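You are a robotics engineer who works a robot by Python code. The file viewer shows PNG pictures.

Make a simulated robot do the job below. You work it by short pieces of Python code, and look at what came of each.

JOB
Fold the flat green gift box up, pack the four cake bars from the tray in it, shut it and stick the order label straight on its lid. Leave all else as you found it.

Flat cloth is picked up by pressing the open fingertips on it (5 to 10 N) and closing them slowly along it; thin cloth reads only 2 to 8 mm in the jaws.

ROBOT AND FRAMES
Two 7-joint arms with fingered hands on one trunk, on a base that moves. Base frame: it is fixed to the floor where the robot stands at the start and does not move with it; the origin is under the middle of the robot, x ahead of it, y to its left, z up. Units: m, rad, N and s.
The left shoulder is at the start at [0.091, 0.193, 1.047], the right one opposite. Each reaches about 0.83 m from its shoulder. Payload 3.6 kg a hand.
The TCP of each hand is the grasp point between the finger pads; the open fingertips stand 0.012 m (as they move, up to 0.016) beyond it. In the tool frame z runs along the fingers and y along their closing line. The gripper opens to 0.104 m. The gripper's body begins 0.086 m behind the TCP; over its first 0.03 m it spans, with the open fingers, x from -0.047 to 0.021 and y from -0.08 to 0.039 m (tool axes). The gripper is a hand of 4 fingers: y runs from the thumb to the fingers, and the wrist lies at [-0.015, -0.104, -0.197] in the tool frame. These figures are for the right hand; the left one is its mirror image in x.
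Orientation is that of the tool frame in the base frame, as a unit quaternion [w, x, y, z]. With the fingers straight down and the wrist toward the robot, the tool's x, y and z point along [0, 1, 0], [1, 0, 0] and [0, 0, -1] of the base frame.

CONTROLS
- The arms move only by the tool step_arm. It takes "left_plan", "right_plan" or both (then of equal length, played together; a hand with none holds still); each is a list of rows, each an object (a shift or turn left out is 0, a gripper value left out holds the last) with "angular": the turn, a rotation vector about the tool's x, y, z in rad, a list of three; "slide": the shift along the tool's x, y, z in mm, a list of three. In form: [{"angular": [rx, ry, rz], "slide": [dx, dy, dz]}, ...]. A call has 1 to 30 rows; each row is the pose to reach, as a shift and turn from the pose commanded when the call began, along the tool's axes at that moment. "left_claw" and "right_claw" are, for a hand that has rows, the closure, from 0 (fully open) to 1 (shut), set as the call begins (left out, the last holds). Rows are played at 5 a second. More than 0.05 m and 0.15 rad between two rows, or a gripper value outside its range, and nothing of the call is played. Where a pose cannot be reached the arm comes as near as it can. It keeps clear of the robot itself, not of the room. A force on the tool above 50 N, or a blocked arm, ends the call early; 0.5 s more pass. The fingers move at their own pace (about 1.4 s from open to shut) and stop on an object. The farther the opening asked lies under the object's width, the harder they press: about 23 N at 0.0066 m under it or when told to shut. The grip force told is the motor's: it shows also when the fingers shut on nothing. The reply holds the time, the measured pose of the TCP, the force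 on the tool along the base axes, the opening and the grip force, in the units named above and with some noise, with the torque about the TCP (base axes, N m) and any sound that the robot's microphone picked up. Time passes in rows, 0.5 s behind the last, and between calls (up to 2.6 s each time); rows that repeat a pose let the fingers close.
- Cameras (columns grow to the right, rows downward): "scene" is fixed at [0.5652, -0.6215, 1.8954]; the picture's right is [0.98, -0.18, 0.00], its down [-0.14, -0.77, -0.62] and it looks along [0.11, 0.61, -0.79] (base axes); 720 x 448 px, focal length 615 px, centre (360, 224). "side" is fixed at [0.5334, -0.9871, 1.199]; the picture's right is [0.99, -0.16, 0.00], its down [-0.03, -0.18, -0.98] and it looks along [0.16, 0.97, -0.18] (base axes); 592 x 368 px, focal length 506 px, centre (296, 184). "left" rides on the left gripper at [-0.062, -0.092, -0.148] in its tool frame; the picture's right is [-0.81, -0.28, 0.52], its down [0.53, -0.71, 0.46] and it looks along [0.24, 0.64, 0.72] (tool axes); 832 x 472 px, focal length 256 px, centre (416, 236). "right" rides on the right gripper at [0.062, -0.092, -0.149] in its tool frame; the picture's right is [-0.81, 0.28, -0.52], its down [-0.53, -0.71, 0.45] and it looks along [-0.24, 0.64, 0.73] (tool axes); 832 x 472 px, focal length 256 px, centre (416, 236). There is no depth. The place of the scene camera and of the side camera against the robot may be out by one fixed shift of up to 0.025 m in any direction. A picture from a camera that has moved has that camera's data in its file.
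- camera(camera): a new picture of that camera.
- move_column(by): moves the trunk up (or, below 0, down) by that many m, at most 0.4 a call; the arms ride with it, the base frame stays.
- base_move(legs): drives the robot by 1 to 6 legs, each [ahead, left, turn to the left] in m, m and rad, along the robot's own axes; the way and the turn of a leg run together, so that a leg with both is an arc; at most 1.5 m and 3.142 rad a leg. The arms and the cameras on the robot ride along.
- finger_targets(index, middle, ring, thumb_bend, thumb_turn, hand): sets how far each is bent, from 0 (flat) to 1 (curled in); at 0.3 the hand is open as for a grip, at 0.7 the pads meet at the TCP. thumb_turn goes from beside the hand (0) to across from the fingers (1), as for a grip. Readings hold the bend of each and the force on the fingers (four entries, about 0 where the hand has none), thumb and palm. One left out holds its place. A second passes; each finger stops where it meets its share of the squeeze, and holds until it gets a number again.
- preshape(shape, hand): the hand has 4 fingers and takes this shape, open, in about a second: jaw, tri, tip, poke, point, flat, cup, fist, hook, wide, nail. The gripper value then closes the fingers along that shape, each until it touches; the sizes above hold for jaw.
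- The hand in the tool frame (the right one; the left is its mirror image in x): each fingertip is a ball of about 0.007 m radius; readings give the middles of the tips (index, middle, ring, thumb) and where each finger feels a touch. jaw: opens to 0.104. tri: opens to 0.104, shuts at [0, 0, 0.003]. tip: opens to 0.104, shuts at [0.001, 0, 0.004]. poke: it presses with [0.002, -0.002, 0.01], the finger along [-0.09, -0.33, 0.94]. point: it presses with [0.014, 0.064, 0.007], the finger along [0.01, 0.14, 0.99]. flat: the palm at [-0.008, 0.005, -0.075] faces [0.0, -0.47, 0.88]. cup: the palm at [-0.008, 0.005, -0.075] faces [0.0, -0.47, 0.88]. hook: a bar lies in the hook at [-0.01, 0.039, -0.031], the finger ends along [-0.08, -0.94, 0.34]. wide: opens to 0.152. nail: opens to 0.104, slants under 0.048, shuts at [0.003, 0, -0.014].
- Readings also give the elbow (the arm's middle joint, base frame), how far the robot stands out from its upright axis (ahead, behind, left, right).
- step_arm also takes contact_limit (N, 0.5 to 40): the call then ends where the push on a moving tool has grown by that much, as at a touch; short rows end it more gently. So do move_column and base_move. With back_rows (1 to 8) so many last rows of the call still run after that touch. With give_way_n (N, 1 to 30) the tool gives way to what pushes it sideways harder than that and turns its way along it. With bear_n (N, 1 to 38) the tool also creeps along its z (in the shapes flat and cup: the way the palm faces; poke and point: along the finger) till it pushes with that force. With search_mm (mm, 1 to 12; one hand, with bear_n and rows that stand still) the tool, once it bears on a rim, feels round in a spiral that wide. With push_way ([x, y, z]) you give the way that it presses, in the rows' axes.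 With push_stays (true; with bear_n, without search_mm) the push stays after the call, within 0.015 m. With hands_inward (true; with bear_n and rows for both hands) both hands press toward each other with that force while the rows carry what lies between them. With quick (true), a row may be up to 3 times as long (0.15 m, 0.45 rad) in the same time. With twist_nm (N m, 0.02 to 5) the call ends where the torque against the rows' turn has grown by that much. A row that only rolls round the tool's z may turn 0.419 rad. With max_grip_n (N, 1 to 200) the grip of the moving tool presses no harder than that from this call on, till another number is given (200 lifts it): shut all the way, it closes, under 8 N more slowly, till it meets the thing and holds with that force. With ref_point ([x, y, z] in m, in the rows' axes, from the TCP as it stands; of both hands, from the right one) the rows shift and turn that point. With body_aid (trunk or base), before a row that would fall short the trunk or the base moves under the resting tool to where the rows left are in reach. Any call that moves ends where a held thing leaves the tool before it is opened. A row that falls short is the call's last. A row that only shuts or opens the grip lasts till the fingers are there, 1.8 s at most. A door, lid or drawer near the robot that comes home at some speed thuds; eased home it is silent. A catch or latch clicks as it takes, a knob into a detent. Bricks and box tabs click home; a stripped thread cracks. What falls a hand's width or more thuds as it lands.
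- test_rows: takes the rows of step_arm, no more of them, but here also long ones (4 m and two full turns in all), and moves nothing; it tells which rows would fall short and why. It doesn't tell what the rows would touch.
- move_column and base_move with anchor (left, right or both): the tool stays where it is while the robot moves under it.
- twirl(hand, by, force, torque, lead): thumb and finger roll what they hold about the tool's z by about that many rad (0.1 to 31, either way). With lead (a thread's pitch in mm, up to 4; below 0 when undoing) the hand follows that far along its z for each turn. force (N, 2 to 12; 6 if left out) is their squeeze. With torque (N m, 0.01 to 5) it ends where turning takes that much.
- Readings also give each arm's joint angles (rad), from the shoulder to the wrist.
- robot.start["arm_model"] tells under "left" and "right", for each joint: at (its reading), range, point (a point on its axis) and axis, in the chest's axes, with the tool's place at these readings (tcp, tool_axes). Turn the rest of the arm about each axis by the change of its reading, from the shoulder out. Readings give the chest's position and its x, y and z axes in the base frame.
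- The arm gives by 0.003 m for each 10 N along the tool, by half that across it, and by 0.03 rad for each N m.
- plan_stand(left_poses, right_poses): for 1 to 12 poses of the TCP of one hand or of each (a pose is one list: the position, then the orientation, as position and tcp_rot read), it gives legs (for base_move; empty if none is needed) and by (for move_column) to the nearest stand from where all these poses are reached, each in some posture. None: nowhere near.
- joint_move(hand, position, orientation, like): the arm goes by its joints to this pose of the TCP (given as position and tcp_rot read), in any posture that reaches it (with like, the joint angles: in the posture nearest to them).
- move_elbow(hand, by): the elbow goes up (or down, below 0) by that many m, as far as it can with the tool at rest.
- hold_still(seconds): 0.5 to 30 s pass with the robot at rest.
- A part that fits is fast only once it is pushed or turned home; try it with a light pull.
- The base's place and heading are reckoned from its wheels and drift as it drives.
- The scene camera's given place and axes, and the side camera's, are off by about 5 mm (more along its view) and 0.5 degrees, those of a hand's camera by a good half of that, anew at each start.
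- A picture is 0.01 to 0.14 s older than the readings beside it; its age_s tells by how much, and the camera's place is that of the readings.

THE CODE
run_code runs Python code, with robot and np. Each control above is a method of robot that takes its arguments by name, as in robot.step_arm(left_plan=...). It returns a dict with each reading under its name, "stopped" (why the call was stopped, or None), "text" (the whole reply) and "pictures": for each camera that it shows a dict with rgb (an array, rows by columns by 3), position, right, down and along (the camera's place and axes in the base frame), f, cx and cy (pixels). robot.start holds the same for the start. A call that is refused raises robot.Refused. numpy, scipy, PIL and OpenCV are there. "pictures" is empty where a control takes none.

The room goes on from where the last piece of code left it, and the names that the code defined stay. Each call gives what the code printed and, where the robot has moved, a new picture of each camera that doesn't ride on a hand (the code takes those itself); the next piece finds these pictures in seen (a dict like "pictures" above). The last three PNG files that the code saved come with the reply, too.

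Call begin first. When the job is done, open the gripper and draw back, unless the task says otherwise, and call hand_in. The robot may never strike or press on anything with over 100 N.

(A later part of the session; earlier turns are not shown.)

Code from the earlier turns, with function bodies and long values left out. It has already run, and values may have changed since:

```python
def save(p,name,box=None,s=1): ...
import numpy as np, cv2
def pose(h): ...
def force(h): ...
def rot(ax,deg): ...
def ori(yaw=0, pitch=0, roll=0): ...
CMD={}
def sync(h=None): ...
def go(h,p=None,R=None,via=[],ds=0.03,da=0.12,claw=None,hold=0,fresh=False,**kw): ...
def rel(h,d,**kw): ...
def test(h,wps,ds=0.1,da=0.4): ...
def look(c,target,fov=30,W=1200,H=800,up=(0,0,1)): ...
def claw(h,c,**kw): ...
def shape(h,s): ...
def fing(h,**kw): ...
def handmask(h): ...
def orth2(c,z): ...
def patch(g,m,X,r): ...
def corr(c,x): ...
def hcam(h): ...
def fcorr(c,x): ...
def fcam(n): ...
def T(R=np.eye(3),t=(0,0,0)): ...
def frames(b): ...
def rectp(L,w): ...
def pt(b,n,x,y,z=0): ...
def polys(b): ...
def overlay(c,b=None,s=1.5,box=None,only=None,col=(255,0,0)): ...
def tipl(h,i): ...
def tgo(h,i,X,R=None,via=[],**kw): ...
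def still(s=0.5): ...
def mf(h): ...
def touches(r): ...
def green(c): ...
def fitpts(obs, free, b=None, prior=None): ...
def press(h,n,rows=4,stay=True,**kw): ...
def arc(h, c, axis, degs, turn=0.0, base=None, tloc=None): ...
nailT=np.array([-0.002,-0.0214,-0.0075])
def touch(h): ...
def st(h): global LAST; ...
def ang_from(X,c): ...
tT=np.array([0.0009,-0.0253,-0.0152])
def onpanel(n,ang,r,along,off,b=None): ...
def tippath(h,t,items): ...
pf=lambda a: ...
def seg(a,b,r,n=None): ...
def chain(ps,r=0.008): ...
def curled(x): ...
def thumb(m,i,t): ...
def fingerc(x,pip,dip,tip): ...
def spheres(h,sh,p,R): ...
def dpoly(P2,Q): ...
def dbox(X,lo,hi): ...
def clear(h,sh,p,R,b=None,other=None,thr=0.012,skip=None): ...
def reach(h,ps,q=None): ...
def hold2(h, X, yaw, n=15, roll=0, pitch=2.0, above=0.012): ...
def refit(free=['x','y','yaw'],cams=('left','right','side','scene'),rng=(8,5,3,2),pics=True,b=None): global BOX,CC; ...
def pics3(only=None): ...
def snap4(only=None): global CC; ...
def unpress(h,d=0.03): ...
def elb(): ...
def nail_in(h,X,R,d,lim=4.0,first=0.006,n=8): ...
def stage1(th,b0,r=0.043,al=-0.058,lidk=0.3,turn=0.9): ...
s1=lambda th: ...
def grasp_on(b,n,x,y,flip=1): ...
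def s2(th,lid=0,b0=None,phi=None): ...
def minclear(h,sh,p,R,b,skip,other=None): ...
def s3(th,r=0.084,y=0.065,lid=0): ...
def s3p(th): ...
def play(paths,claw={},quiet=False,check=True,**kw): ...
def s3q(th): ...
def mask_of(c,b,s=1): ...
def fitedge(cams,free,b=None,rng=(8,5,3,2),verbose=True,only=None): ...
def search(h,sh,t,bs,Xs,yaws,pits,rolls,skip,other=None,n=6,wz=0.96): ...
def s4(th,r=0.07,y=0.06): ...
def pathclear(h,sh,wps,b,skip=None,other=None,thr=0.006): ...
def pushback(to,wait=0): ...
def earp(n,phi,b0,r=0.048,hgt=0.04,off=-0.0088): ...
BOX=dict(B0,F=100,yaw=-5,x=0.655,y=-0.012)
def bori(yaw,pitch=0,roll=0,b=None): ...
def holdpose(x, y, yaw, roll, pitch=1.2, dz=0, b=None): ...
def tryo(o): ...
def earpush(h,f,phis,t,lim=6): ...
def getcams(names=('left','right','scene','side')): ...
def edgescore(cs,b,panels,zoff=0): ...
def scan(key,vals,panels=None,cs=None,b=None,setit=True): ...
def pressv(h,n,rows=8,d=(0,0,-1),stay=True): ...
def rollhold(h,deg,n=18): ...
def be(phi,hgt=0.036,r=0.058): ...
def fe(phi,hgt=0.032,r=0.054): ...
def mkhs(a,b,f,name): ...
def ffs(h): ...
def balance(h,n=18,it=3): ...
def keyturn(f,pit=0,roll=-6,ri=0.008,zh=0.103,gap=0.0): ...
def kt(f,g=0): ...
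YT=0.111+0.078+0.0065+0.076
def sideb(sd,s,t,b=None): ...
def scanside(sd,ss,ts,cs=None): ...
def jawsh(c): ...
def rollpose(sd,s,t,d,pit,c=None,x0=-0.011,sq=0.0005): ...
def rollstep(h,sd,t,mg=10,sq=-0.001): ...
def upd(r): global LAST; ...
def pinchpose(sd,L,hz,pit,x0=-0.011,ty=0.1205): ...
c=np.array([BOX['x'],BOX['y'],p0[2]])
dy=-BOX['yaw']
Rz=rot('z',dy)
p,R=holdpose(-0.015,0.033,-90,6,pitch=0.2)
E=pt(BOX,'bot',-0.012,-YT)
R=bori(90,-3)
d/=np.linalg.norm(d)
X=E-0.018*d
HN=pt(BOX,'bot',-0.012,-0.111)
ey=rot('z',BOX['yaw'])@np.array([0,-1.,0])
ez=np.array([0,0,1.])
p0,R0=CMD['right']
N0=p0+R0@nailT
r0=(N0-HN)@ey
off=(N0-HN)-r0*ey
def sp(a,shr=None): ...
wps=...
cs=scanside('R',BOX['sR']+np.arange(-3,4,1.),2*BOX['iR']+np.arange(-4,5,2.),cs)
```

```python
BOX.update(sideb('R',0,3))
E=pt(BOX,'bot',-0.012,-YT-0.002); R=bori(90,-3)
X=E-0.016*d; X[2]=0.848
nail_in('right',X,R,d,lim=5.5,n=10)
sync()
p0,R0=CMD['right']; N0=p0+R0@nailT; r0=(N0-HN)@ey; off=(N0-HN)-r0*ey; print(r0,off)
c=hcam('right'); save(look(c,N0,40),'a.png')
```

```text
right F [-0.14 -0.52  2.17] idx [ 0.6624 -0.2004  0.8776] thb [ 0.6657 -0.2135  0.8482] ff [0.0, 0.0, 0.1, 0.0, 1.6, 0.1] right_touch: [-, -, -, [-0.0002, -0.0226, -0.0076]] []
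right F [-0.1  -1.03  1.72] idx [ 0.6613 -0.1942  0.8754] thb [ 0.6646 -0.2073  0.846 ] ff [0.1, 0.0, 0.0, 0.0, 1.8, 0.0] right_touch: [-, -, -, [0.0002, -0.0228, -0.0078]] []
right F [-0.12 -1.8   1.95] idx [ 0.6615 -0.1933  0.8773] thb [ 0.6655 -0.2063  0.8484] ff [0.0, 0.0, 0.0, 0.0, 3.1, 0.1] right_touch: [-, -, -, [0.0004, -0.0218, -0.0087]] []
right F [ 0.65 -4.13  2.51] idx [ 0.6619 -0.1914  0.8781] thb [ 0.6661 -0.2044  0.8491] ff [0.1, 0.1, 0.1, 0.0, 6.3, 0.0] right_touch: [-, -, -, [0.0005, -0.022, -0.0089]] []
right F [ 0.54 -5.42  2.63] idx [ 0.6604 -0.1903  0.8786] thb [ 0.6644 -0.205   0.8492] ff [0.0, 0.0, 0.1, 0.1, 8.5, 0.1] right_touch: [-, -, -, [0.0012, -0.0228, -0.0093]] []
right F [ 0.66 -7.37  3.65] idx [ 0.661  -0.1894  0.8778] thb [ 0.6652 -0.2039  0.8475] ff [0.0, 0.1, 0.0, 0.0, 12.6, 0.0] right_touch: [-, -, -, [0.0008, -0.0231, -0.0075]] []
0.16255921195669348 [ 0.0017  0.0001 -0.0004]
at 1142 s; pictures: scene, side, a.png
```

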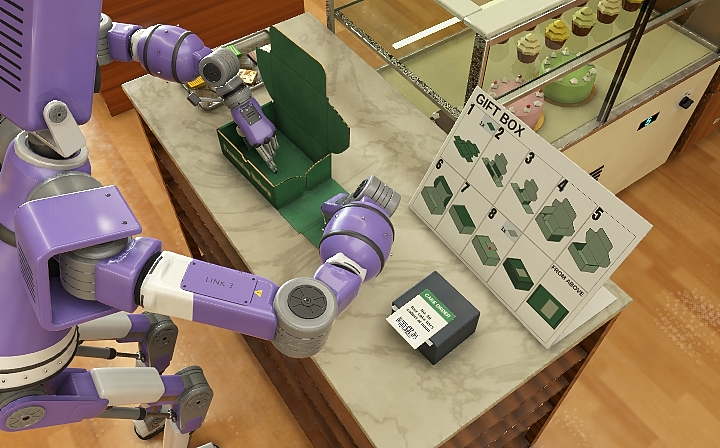

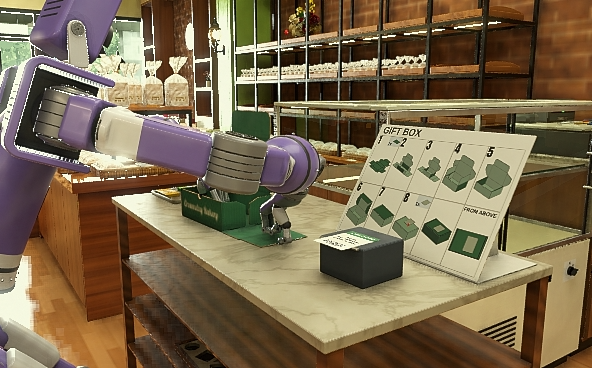

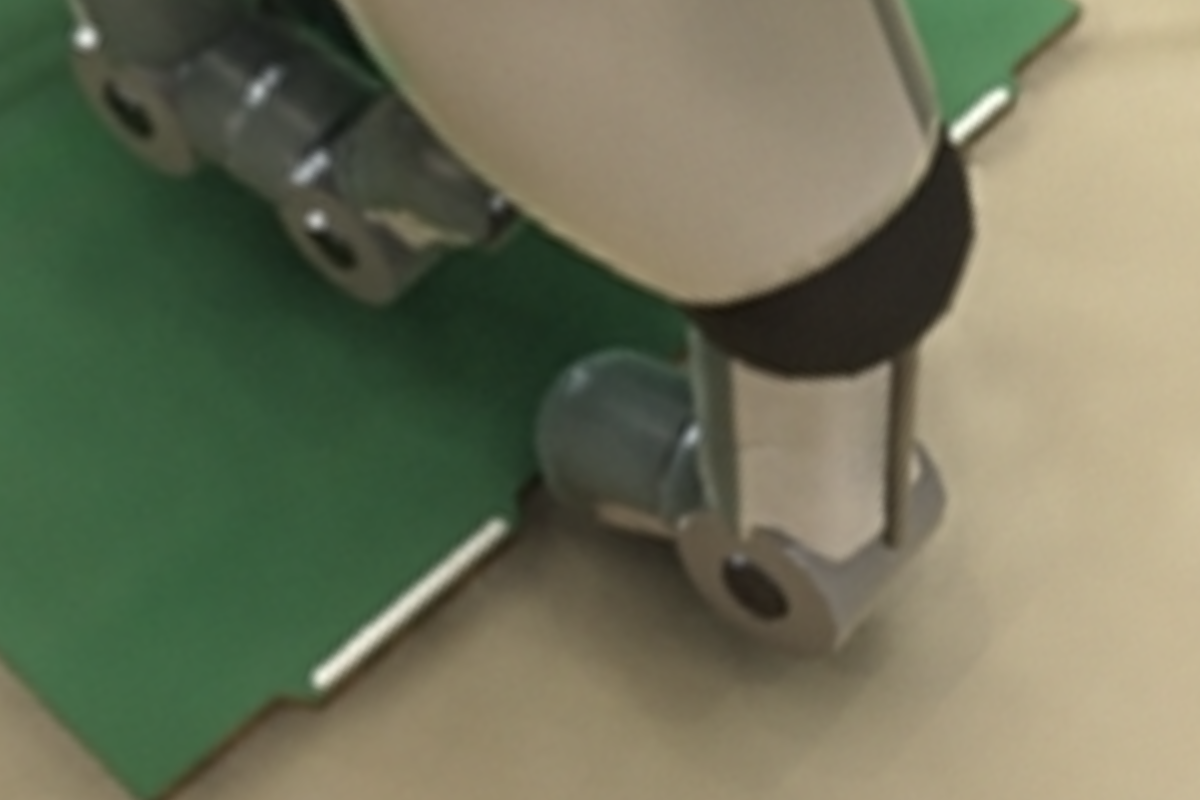

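```python
extra=0
for As in ((1.5,3,5),(8,11),(14,17),(20,23),(26,29),(33,37),(41,45)):
    wps=[sp(a,np.interp(a,(0,5,15,30,50),(0,0.001,0.0028,0.006,0.010))+extra) for a in As]
    go('right',wps[-1][0],R0,via=wps[:-1],ds=0.008,quiet=True)
    print(As[-1],round(extra,4),end=' '); st('right')
    f=ffs('right')[4]
    if f<0.3 or f>18: break
    if As[-1]<25 and f<6: extra+=0.001
cs=scanside('R',np.arange(0,45,3.),np.arange(0,70,4.)); cs=scanside('R',BOX['sR']+np.arange(-3,4,1.),2*BOX['iR']+np.arange(-4,5,2.),cs); snap4()
```

```text
5 0 right F [ 1.47 -7.65  0.95] idx [ 0.661  -0.1887  0.8899] thb [ 0.6657 -0.2047  0.8598] ff [0.1, 0.0, 0.0, 0.0, 10.7, 0.0] right_touch: [-, -, -, [0.0036, -0.0243, -0.0089]] []
11 0 right F [ 0.62 -6.58  1.22] idx [ 0.6606 -0.1827  0.9067] thb [ 0.6653 -0.1987  0.8766] ff [0.0, 0.0, 0.0, 0.1, 8.6, 0.0] right_touch: [-, -, -, [0.0043, -0.0238, -0.0085]] []
17 0 right F [-0.08 -4.23  0.86] idx [ 0.6609 -0.1784  0.923 ] thb [ 0.6643 -0.1937  0.8928] ff [0.0, 0.0, 0.0, 0.0, 5.9, 0.1] right_touch: [-, -, -, [0.0031, -0.0226, -0.0084]] []
23 0.001 right F [ 0.62 -3.3   1.07] idx [ 0.6592 -0.171   0.9386] thb [ 0.6626 -0.1862  0.9084] ff [0.0, 0.0, 0.0, 0.1, 4.7, 0.0] right_touch: [-, -, -, [-0.0002, -0.0224, -0.0083]] []
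29 0.002 right F [-0.14 -2.38  0.62] idx [ 0.6606 -0.1607  0.952 ] thb [ 0.6648 -0.1743  0.9237] ff [0.0, 0.1, 0.1, 0.0, 3.9, 0.0] right_touch: [-, -, -, [0.0006, -0.022, -0.0078]] []
37 0.002 right F [-0.11 -1.83  0.39] idx [ 0.658  -0.1456  0.9686] thb [ 0.6622 -0.1592  0.9403] ff [0.1, 0.0, 0.1, 0.0, 2.7, 0.0] right_touch: [-, -, -, [0.0, -0.0219, -0.0079]] []
45 0.002 right F [-0.36 -1.2  -0.24] idx [ 0.657  -0.1308  0.9849] thb [ 0.6613 -0.1443  0.9566] ff [0.0, 0.0, 0.0, 0.0, 1.2, 0.0] right_touch: [-, -, -, [-0.0011, -0.0226, -0.008]] []
[(np.float64(128.5), 21.0, 48.0), (np.float64(124.4), 24.0, 44.0), (np.float64(124.0), 21.0, 52.0), (np.float64(117.4), 24.0, 40.0)]
[(np.float64(130.7), 22.0, 46.0), (np.float64(128.5), 21.0, 48.0), (np.float64(127.3), 23.0, 44.0), (np.float64(126.9), 22.0, 48.0)]
at 1153 s; pictures: scene, side, a.png, b.png, c.png
```

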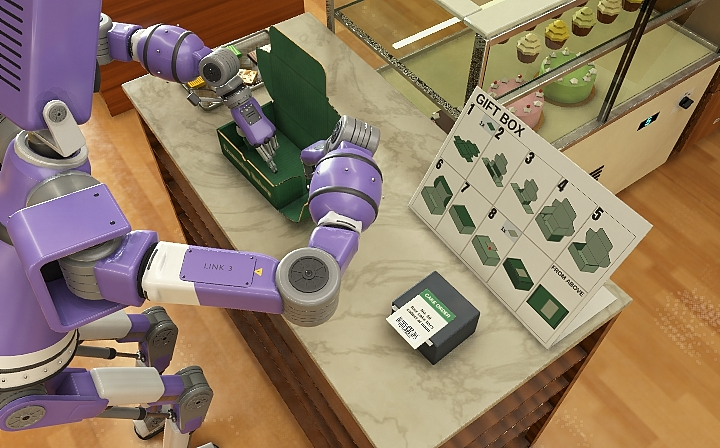

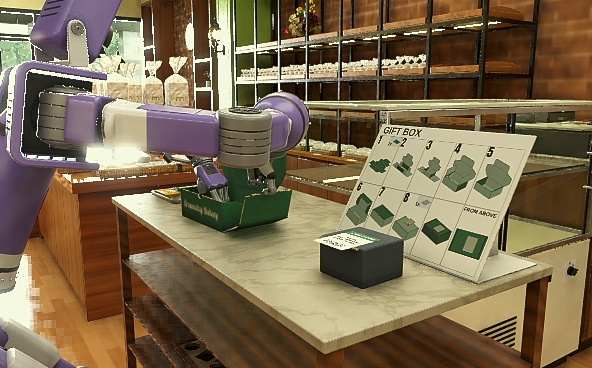

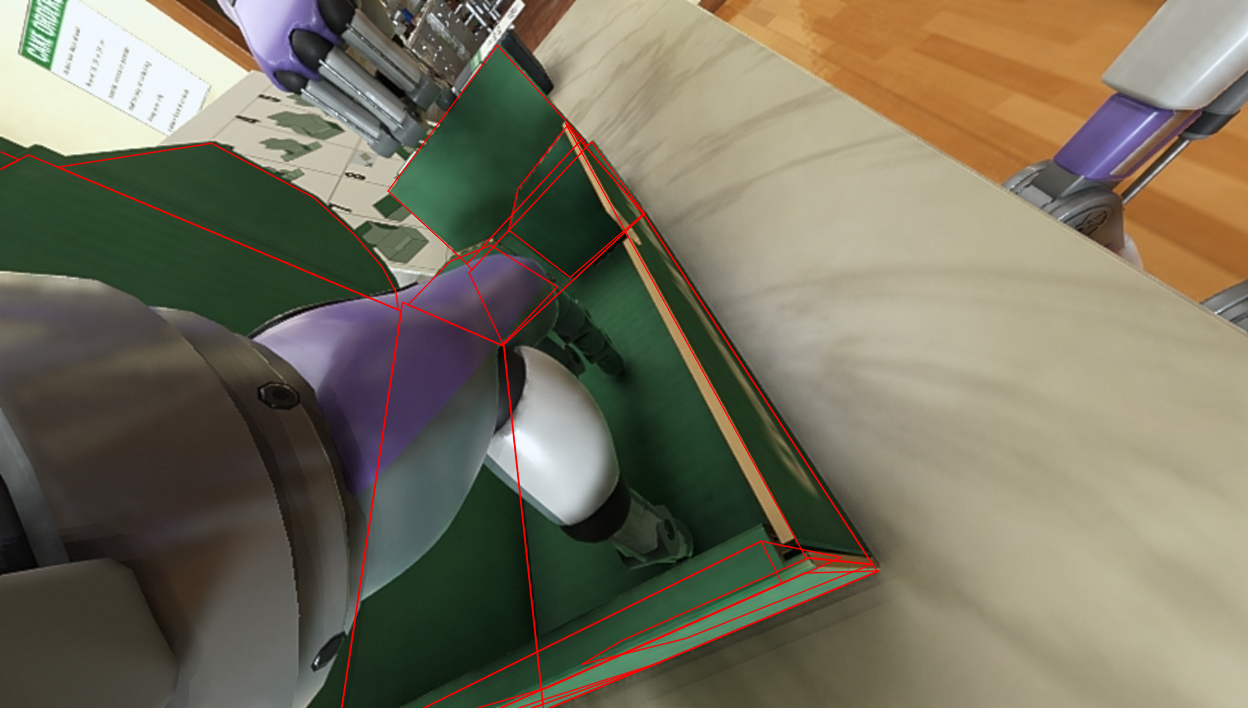

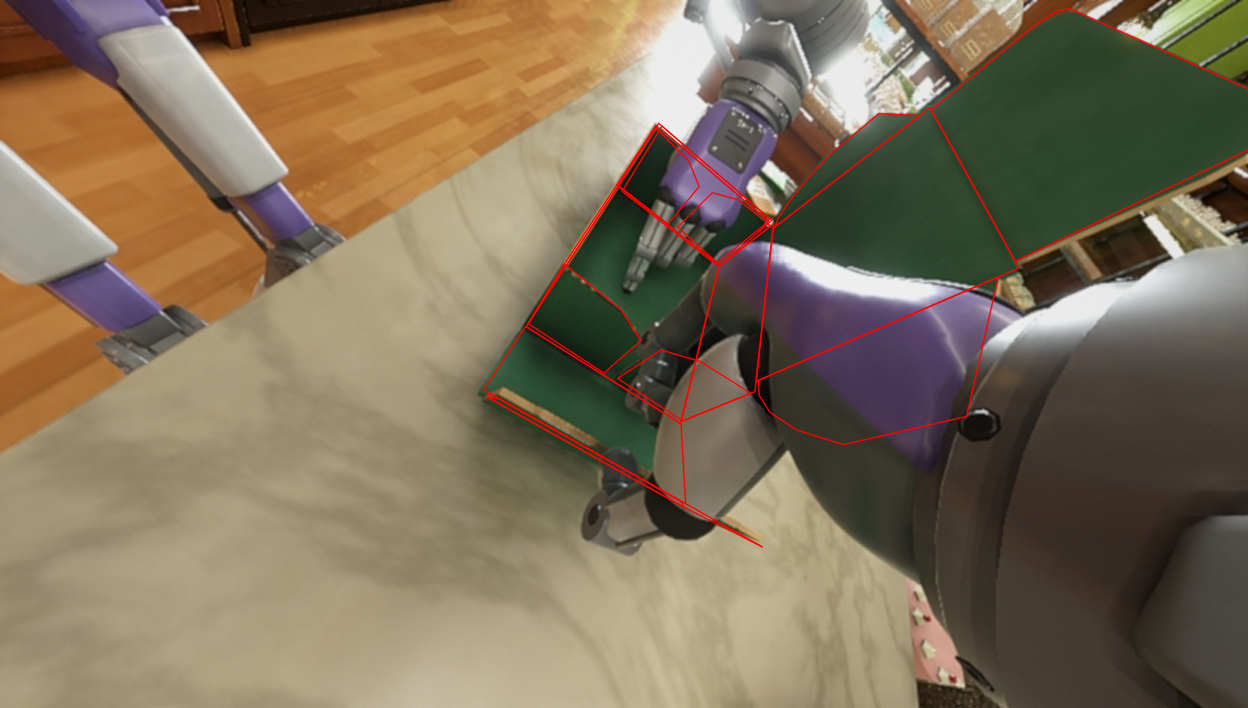

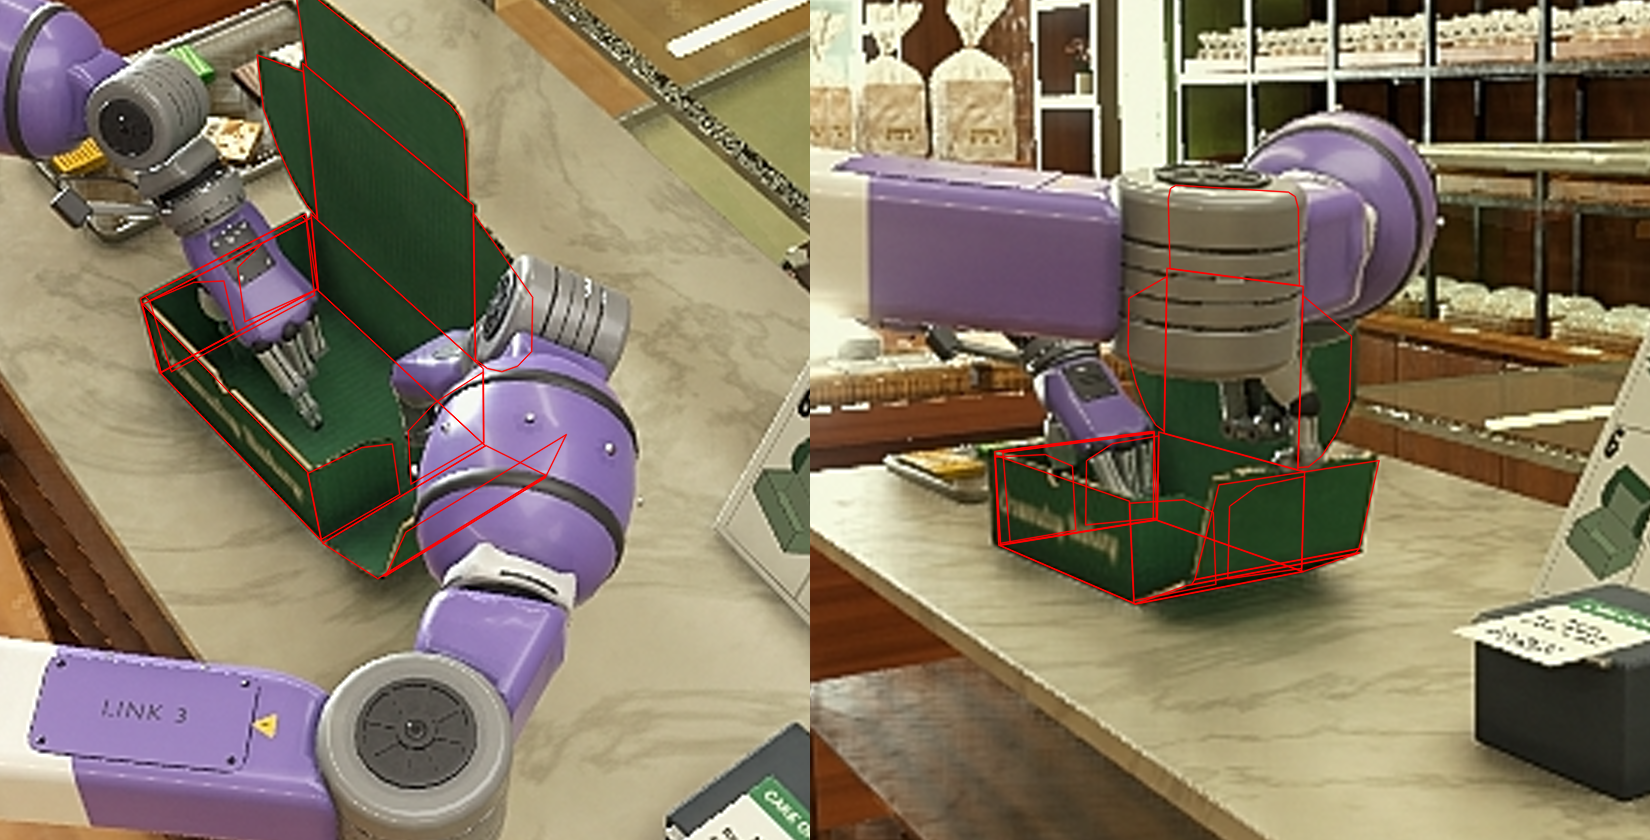

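```python
Fm=frames(BOX)['iR']
N=pose('right')[0]+pose('right')[1]@nailT
loc=np.linalg.inv(Fm)@np.r_[N,1]; print(loc)
def sp(s,t,pit,dep=0):
    b=sideb('R',s,t); X=pt(b,'iR',loc[0]-dep,loc[1],loc[2]); R=bori(90,pit)
    return b,X-R@nailT,R
oth=('left','tip25')+tuple(pose('left'))
b,p,R=sp(86,46,-27,0.002); print(clear('right','nailT',p,R,b,other=oth,thr=0.02),test('right',[(p,R)]))
ok=True
for seq in (((28,46,-4,0.001),(35,46,-7,0.0015),(43,46,-10,0.002)),((51,46,-13,0.002),(59,46,-16,0.002)),((67,46,-19,0.002),(74,46,-22,0.002)),((81,45,-25,0.002),(86,44,-27,0.002))):
    wps=[sp(*q)[1:] for q in seq]
    go('right',wps[-1][0],wps[-1][1],via=wps[:-1],ds=0.008,quiet=True)
    print(seq[-1],end=' '); st('right')
    if ffs('right')[4]<0.2 or ffs('right')[4]>10: ok=False; break
cs=scanside('R',np.arange(30,96,3.),np.arange(0,70,4.))
if ok:
    still(5)
    seq=((80,38,-20,0.002),(70,32,-12,0.002),(60,24,-5,0.002),(50,18,0,0.0))
    wps=[sp(*q)[1:] for q in seq]
    p,R=wps[-1]; wps.append((p+[0,-0.02,0.05],R)); wps.append((p+[0,-0.05,0.06],bori(90,8)))
    go('right',wps[-1][0],wps[-1][1],via=wps[:-1],ds=0.015,quiet=True); st('right')
    shape('right','jaw'); claw('right',0.42)
    cs=scanside('R',np.arange(45,96,3.),np.arange(0,50,4.)); cs=scanside('R',BOX['sR']+np.arange(-3,4,1.),2*BOX['iR']+np.arange(-4,5,2.),cs)
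snap4()
```

```text
[ 0.0776 -0.0101  0.0024  1.    ]
{'iR': (-2, [1, -25, -15]), 'other': (18, [-28, 27, -29])} every row is in reach
right fingertips at the last pose, as now bent (base frame): [[0.55, 0.35, 1.009], [0.558, 0.366, 1.006], [0.572, 0.374, 1.014], [0.565, 0.33, 0.988]]
(43, 46, -10, 0.002) right F [-0.42 -1.33  0.66] idx [ 0.6544 -0.0774  1.0105] thb [ 0.6588 -0.0945  0.9842] ff [0.0, 0.0, 0.1, 0.0, 1.2, 0.1] right_touch: [-, -, -, [-0.0023, -0.0205, -0.0078]] []
(59, 46, -16, 0.002) right F [-0.29 -0.86  0.91] idx [ 0.6512 -0.0345  1.0209] thb [ 0.6559 -0.0541  0.9964] ff [0.1, 0.0, 0.1, 0.0, 1.1, 0.0] right_touch: [-, -, -, [-0.0022, -0.0208, -0.0073]] []
(74, 46, -22, 0.002) right F [-0.02 -0.54  0.47] idx [0.6469 0.0071 1.0184] thb [ 0.6518 -0.0151  0.9963] ff [0.1, 0.0, 0.0, 0.0, 0.7, 0.0] right_touch: [-, -, -, [-0.0017, -0.0206, -0.0068]] []
(86, 44, -27, 0.002) right F [ 0.27 -0.18  0.19] idx [0.6456 0.0369 1.011 ] thb [0.6505 0.0129 0.991 ] ff [0.0, 0.0, 0.0, 0.0, 0.0, 0.0] None []
[(np.float64(127.1), 39.0, 32.0), (np.float64(126.4), 42.0, 24.0), (np.float64(121.9), 39.0, 28.0), (np.float64(119.7), 42.0, 20.0)]
at 1162 s; pictures: scene, side, a.png, b.png, c.png
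```

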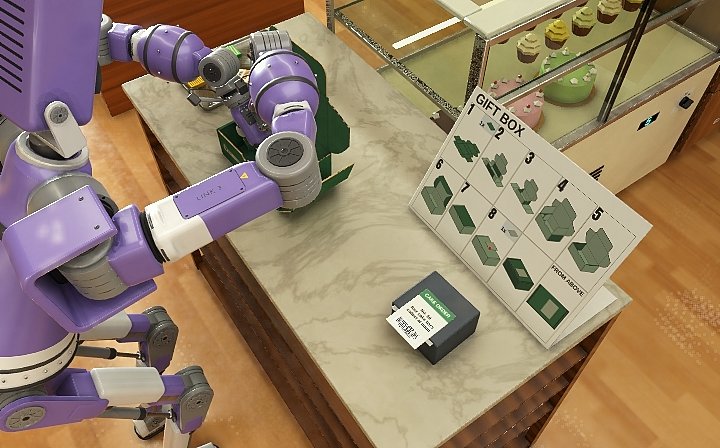

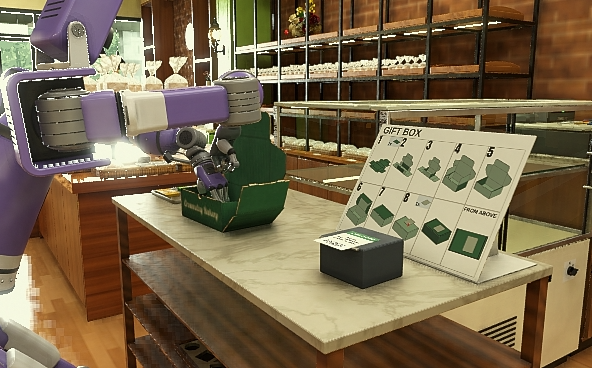

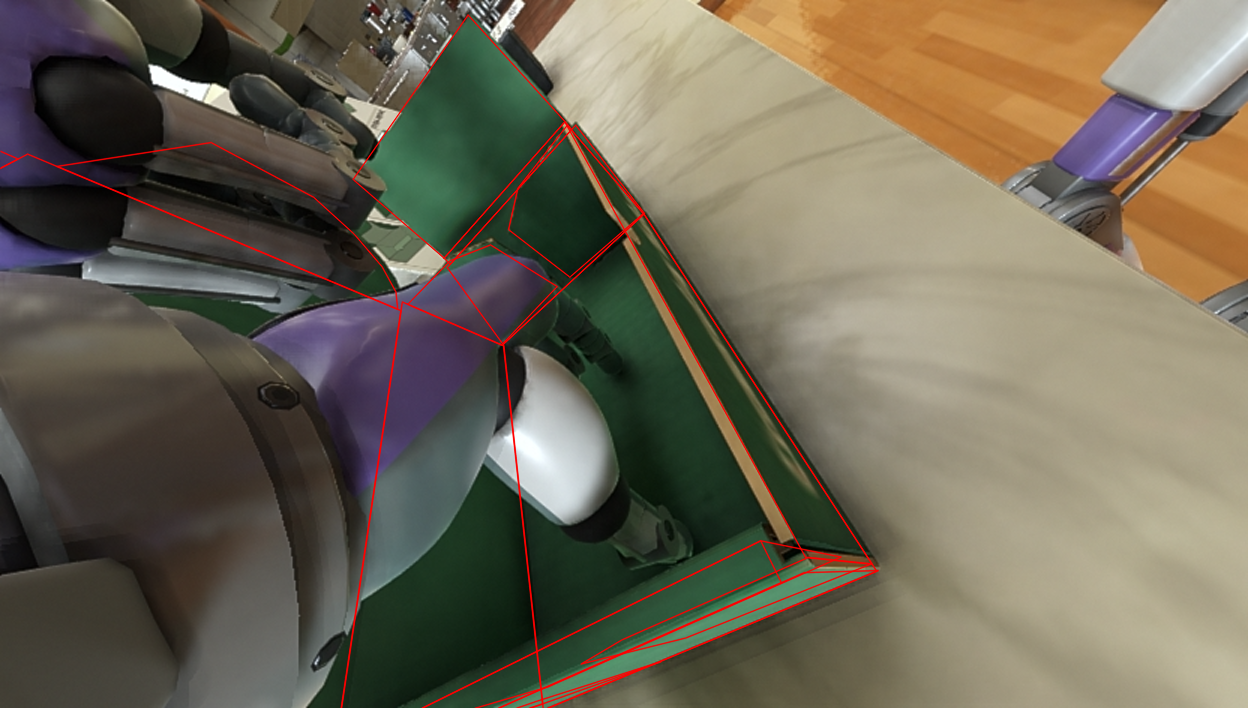

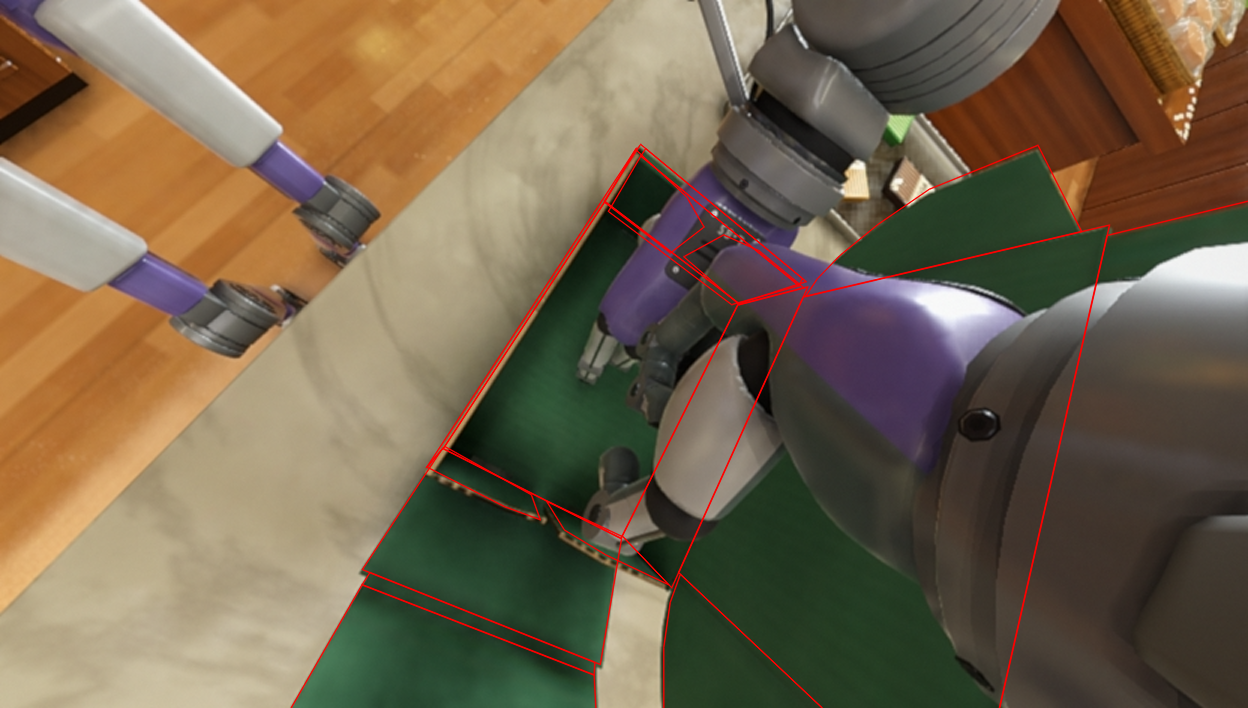

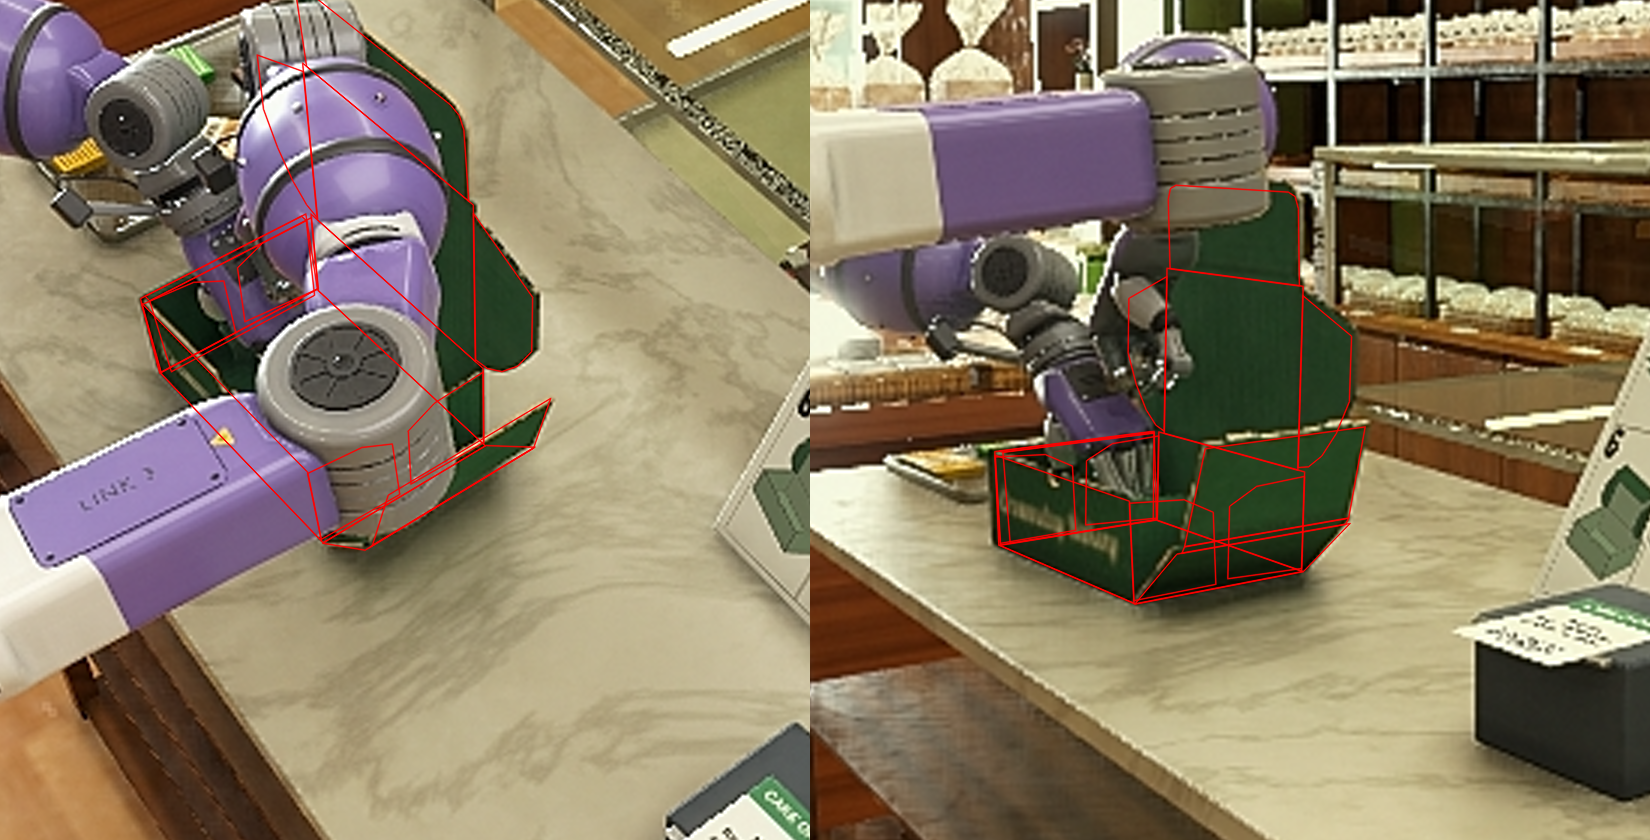

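```python
p0,R0=CMD['right']
go('right',np.array([0.66,-0.21,1.03]),bori(90,10),via=[(p0+[0,-0.04,0.03],bori(90,-15))],quiet=True)
shape('right','jaw'); claw('right',0.42)
cs=scanside('R',np.arange(33,48,1.),np.arange(20,40,2.))
refit(['x','y','yaw','B','lid'],pics=False)
def pitf(s): return np.interp(s,(30,60,75),(28,22,18))
b,p,R,c=rollpose('R',30,28,.058,28,.42)
wps=[(p+[0,-0.02,0.045],R),(p,R)]
print(pathclear('right',jawsh(.42),wps,BOX,other=oth,thr=0.015))
for s,t in ((39,30),(55,30),(75,32),(90,38),(90,92)):
    b,p,R,c=rollpose('R',s,t,.058,pitf(s),.42); print(s,t,clear('right',jawsh(.42),p,R,b,other=oth,thr=0.012))
```

```text
[(np.float64(134.5), 39.0, 32.0), (np.float64(134.1), 40.0, 28.0), (np.float64(133.8), 38.0, 34.0), (np.float64(132.4), 41.0, 24.0)]
{'x': 0.6597, 'y': 0.0759, 'yaw': 3.8, 'B': 88.3, 'lid': -1.4} n [153, 192, 204, 309] med 0.45
{}
39 30 {'iR': (-3, [-11, 41, -11])}
55 30 {'iR': (0, [-11, 41, -11])}
75 32 {'iR': (2, [-11, 36, 4])}
90 38 {'iR': (1, [-11, 36, 4])}
90 92 {'eFR': (2, [0, -37, 2]), 'sR': (-1, [0, -37, 2]), 'rR': (2, [0, -37, -5]), 'iR': (0, [-11, 36, 4])}
at 1167 s; pictures: scene, side
```

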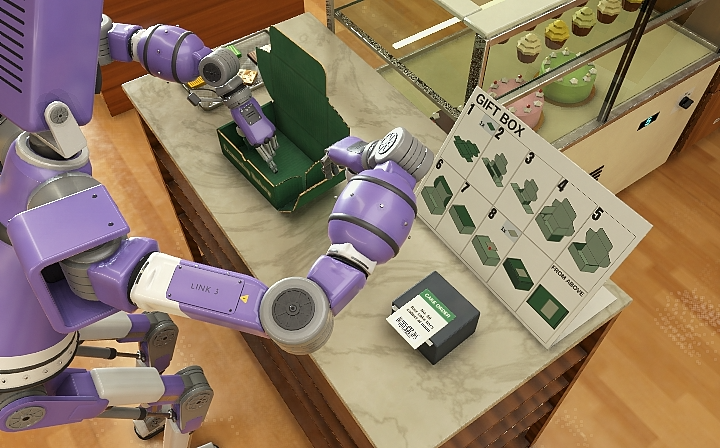

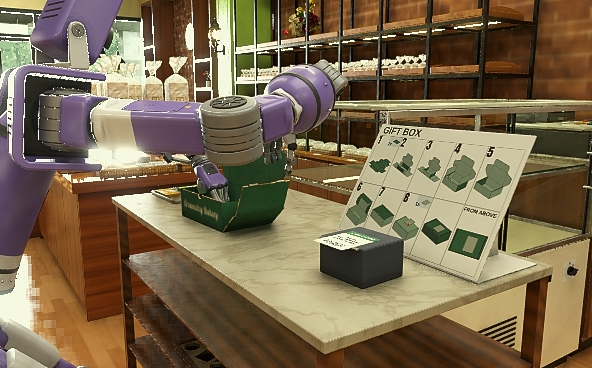

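```python
go('right',wps[-1][0],wps[-1][1],via=wps[:-1],quiet=True); st('right'); elb()
for seq in (((39,31),(48,32),(58,33)),((67,34),(75,35)),((83,37),(90,40)),((90,50),(90,62)),((90,72),(90,82)),((90,90),)):
    wps=[rollpose('R',s,t,.058,pitf(s),.42)[1:3] for s,t in seq]
    go('right',wps[-1][0],wps[-1][1],via=wps[:-1],ds=0.008,quiet=True)
    print(seq[-1],end=' '); st('right')
    if np.linalg.norm(force('right'))>6: break
cs=scanside('R',np.arange(80,96,2.),np.arange(70,110,4.)); snap4()
```

```text
right F [ 0.18 -0.13  0.17] idx [ 0.6551 -0.1451  0.928 ] thb [ 0.6668 -0.2113  0.8936] ff [0.0, 0.0, 0.0, 0.0, 0.1, 0.0] None []
elbows [0.437 0.425 1.079] [ 0.414 -0.438  1.062]
(58, 33) right F [-0.49 -0.05 -0.15] idx [ 0.6537 -0.0826  0.9714] thb [ 0.6658 -0.1517  0.9434] ff [0.1, 0.4, 0.1, 0.0, 0.1, 0.0] right_touch: [-, [-0.0105, 0.056, -0.0035], -, -] []
(75, 35) right F [-0.14 -0.31  0.19] idx [ 0.6501 -0.0423  0.98  ] thb [ 0.6622 -0.1134  0.9576] ff [0.0, 0.6, 0.2, 0.1, 0.0, 0.0] right_touch: [-, [-0.011, 0.0554, -0.0023], -, -] []
(90, 40) right F [-0.09 -1.06  0.64] idx [0.6472 0.0003 0.9743] thb [ 0.6588 -0.07    0.9519] ff [1.0, 0.0, 0.0, 0.0, 0.0, 0.1] right_touch: [[0.0093, 0.0395, 0.0116], -, -, -] []
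(90, 62) right F [-0.3  -0.7   1.23] idx [0.6481 0.0181 0.9592] thb [ 0.6598 -0.0538  0.9361] ff [1.5, 0.0, 0.1, 0.0, 0.0, 0.0] right_touch: [[0.01, 0.0391, 0.0126], -, -, -] []
(90, 82) right F [ 0.38 -3.96  2.17] idx [0.6476 0.0235 0.9386] thb [ 0.6577 -0.046   0.9178] ff [0.6, 1.0, 0.0, 0.0, 4.0, 0.0] right_touch: [[0.01, 0.0356, 0.0115], [-0.0078, 0.0338, 0.0116], -, [0.0, -0.0332, 0.005]] []
(90, 90) right F [-0.29 -3.05  3.2 ] idx [0.6487 0.027  0.9317] thb [ 0.6585 -0.0453  0.9089] ff [0.0, 1.6, 0.0, 0.1, 2.6, 0.0] right_touch: [-, [-0.0102, 0.0332, 0.0118], -, [-0.0007, -0.0347, 0.0049]] []
[(np.float64(133.7), 88.0, 94.0), (np.float64(126.3), 88.0, 90.0), (np.float64(124.5), 90.0, 90.0), (np.float64(124.2), 88.0, 98.0)]
at 1181 s; pictures: scene, side, a.png, b.png, c.png
```

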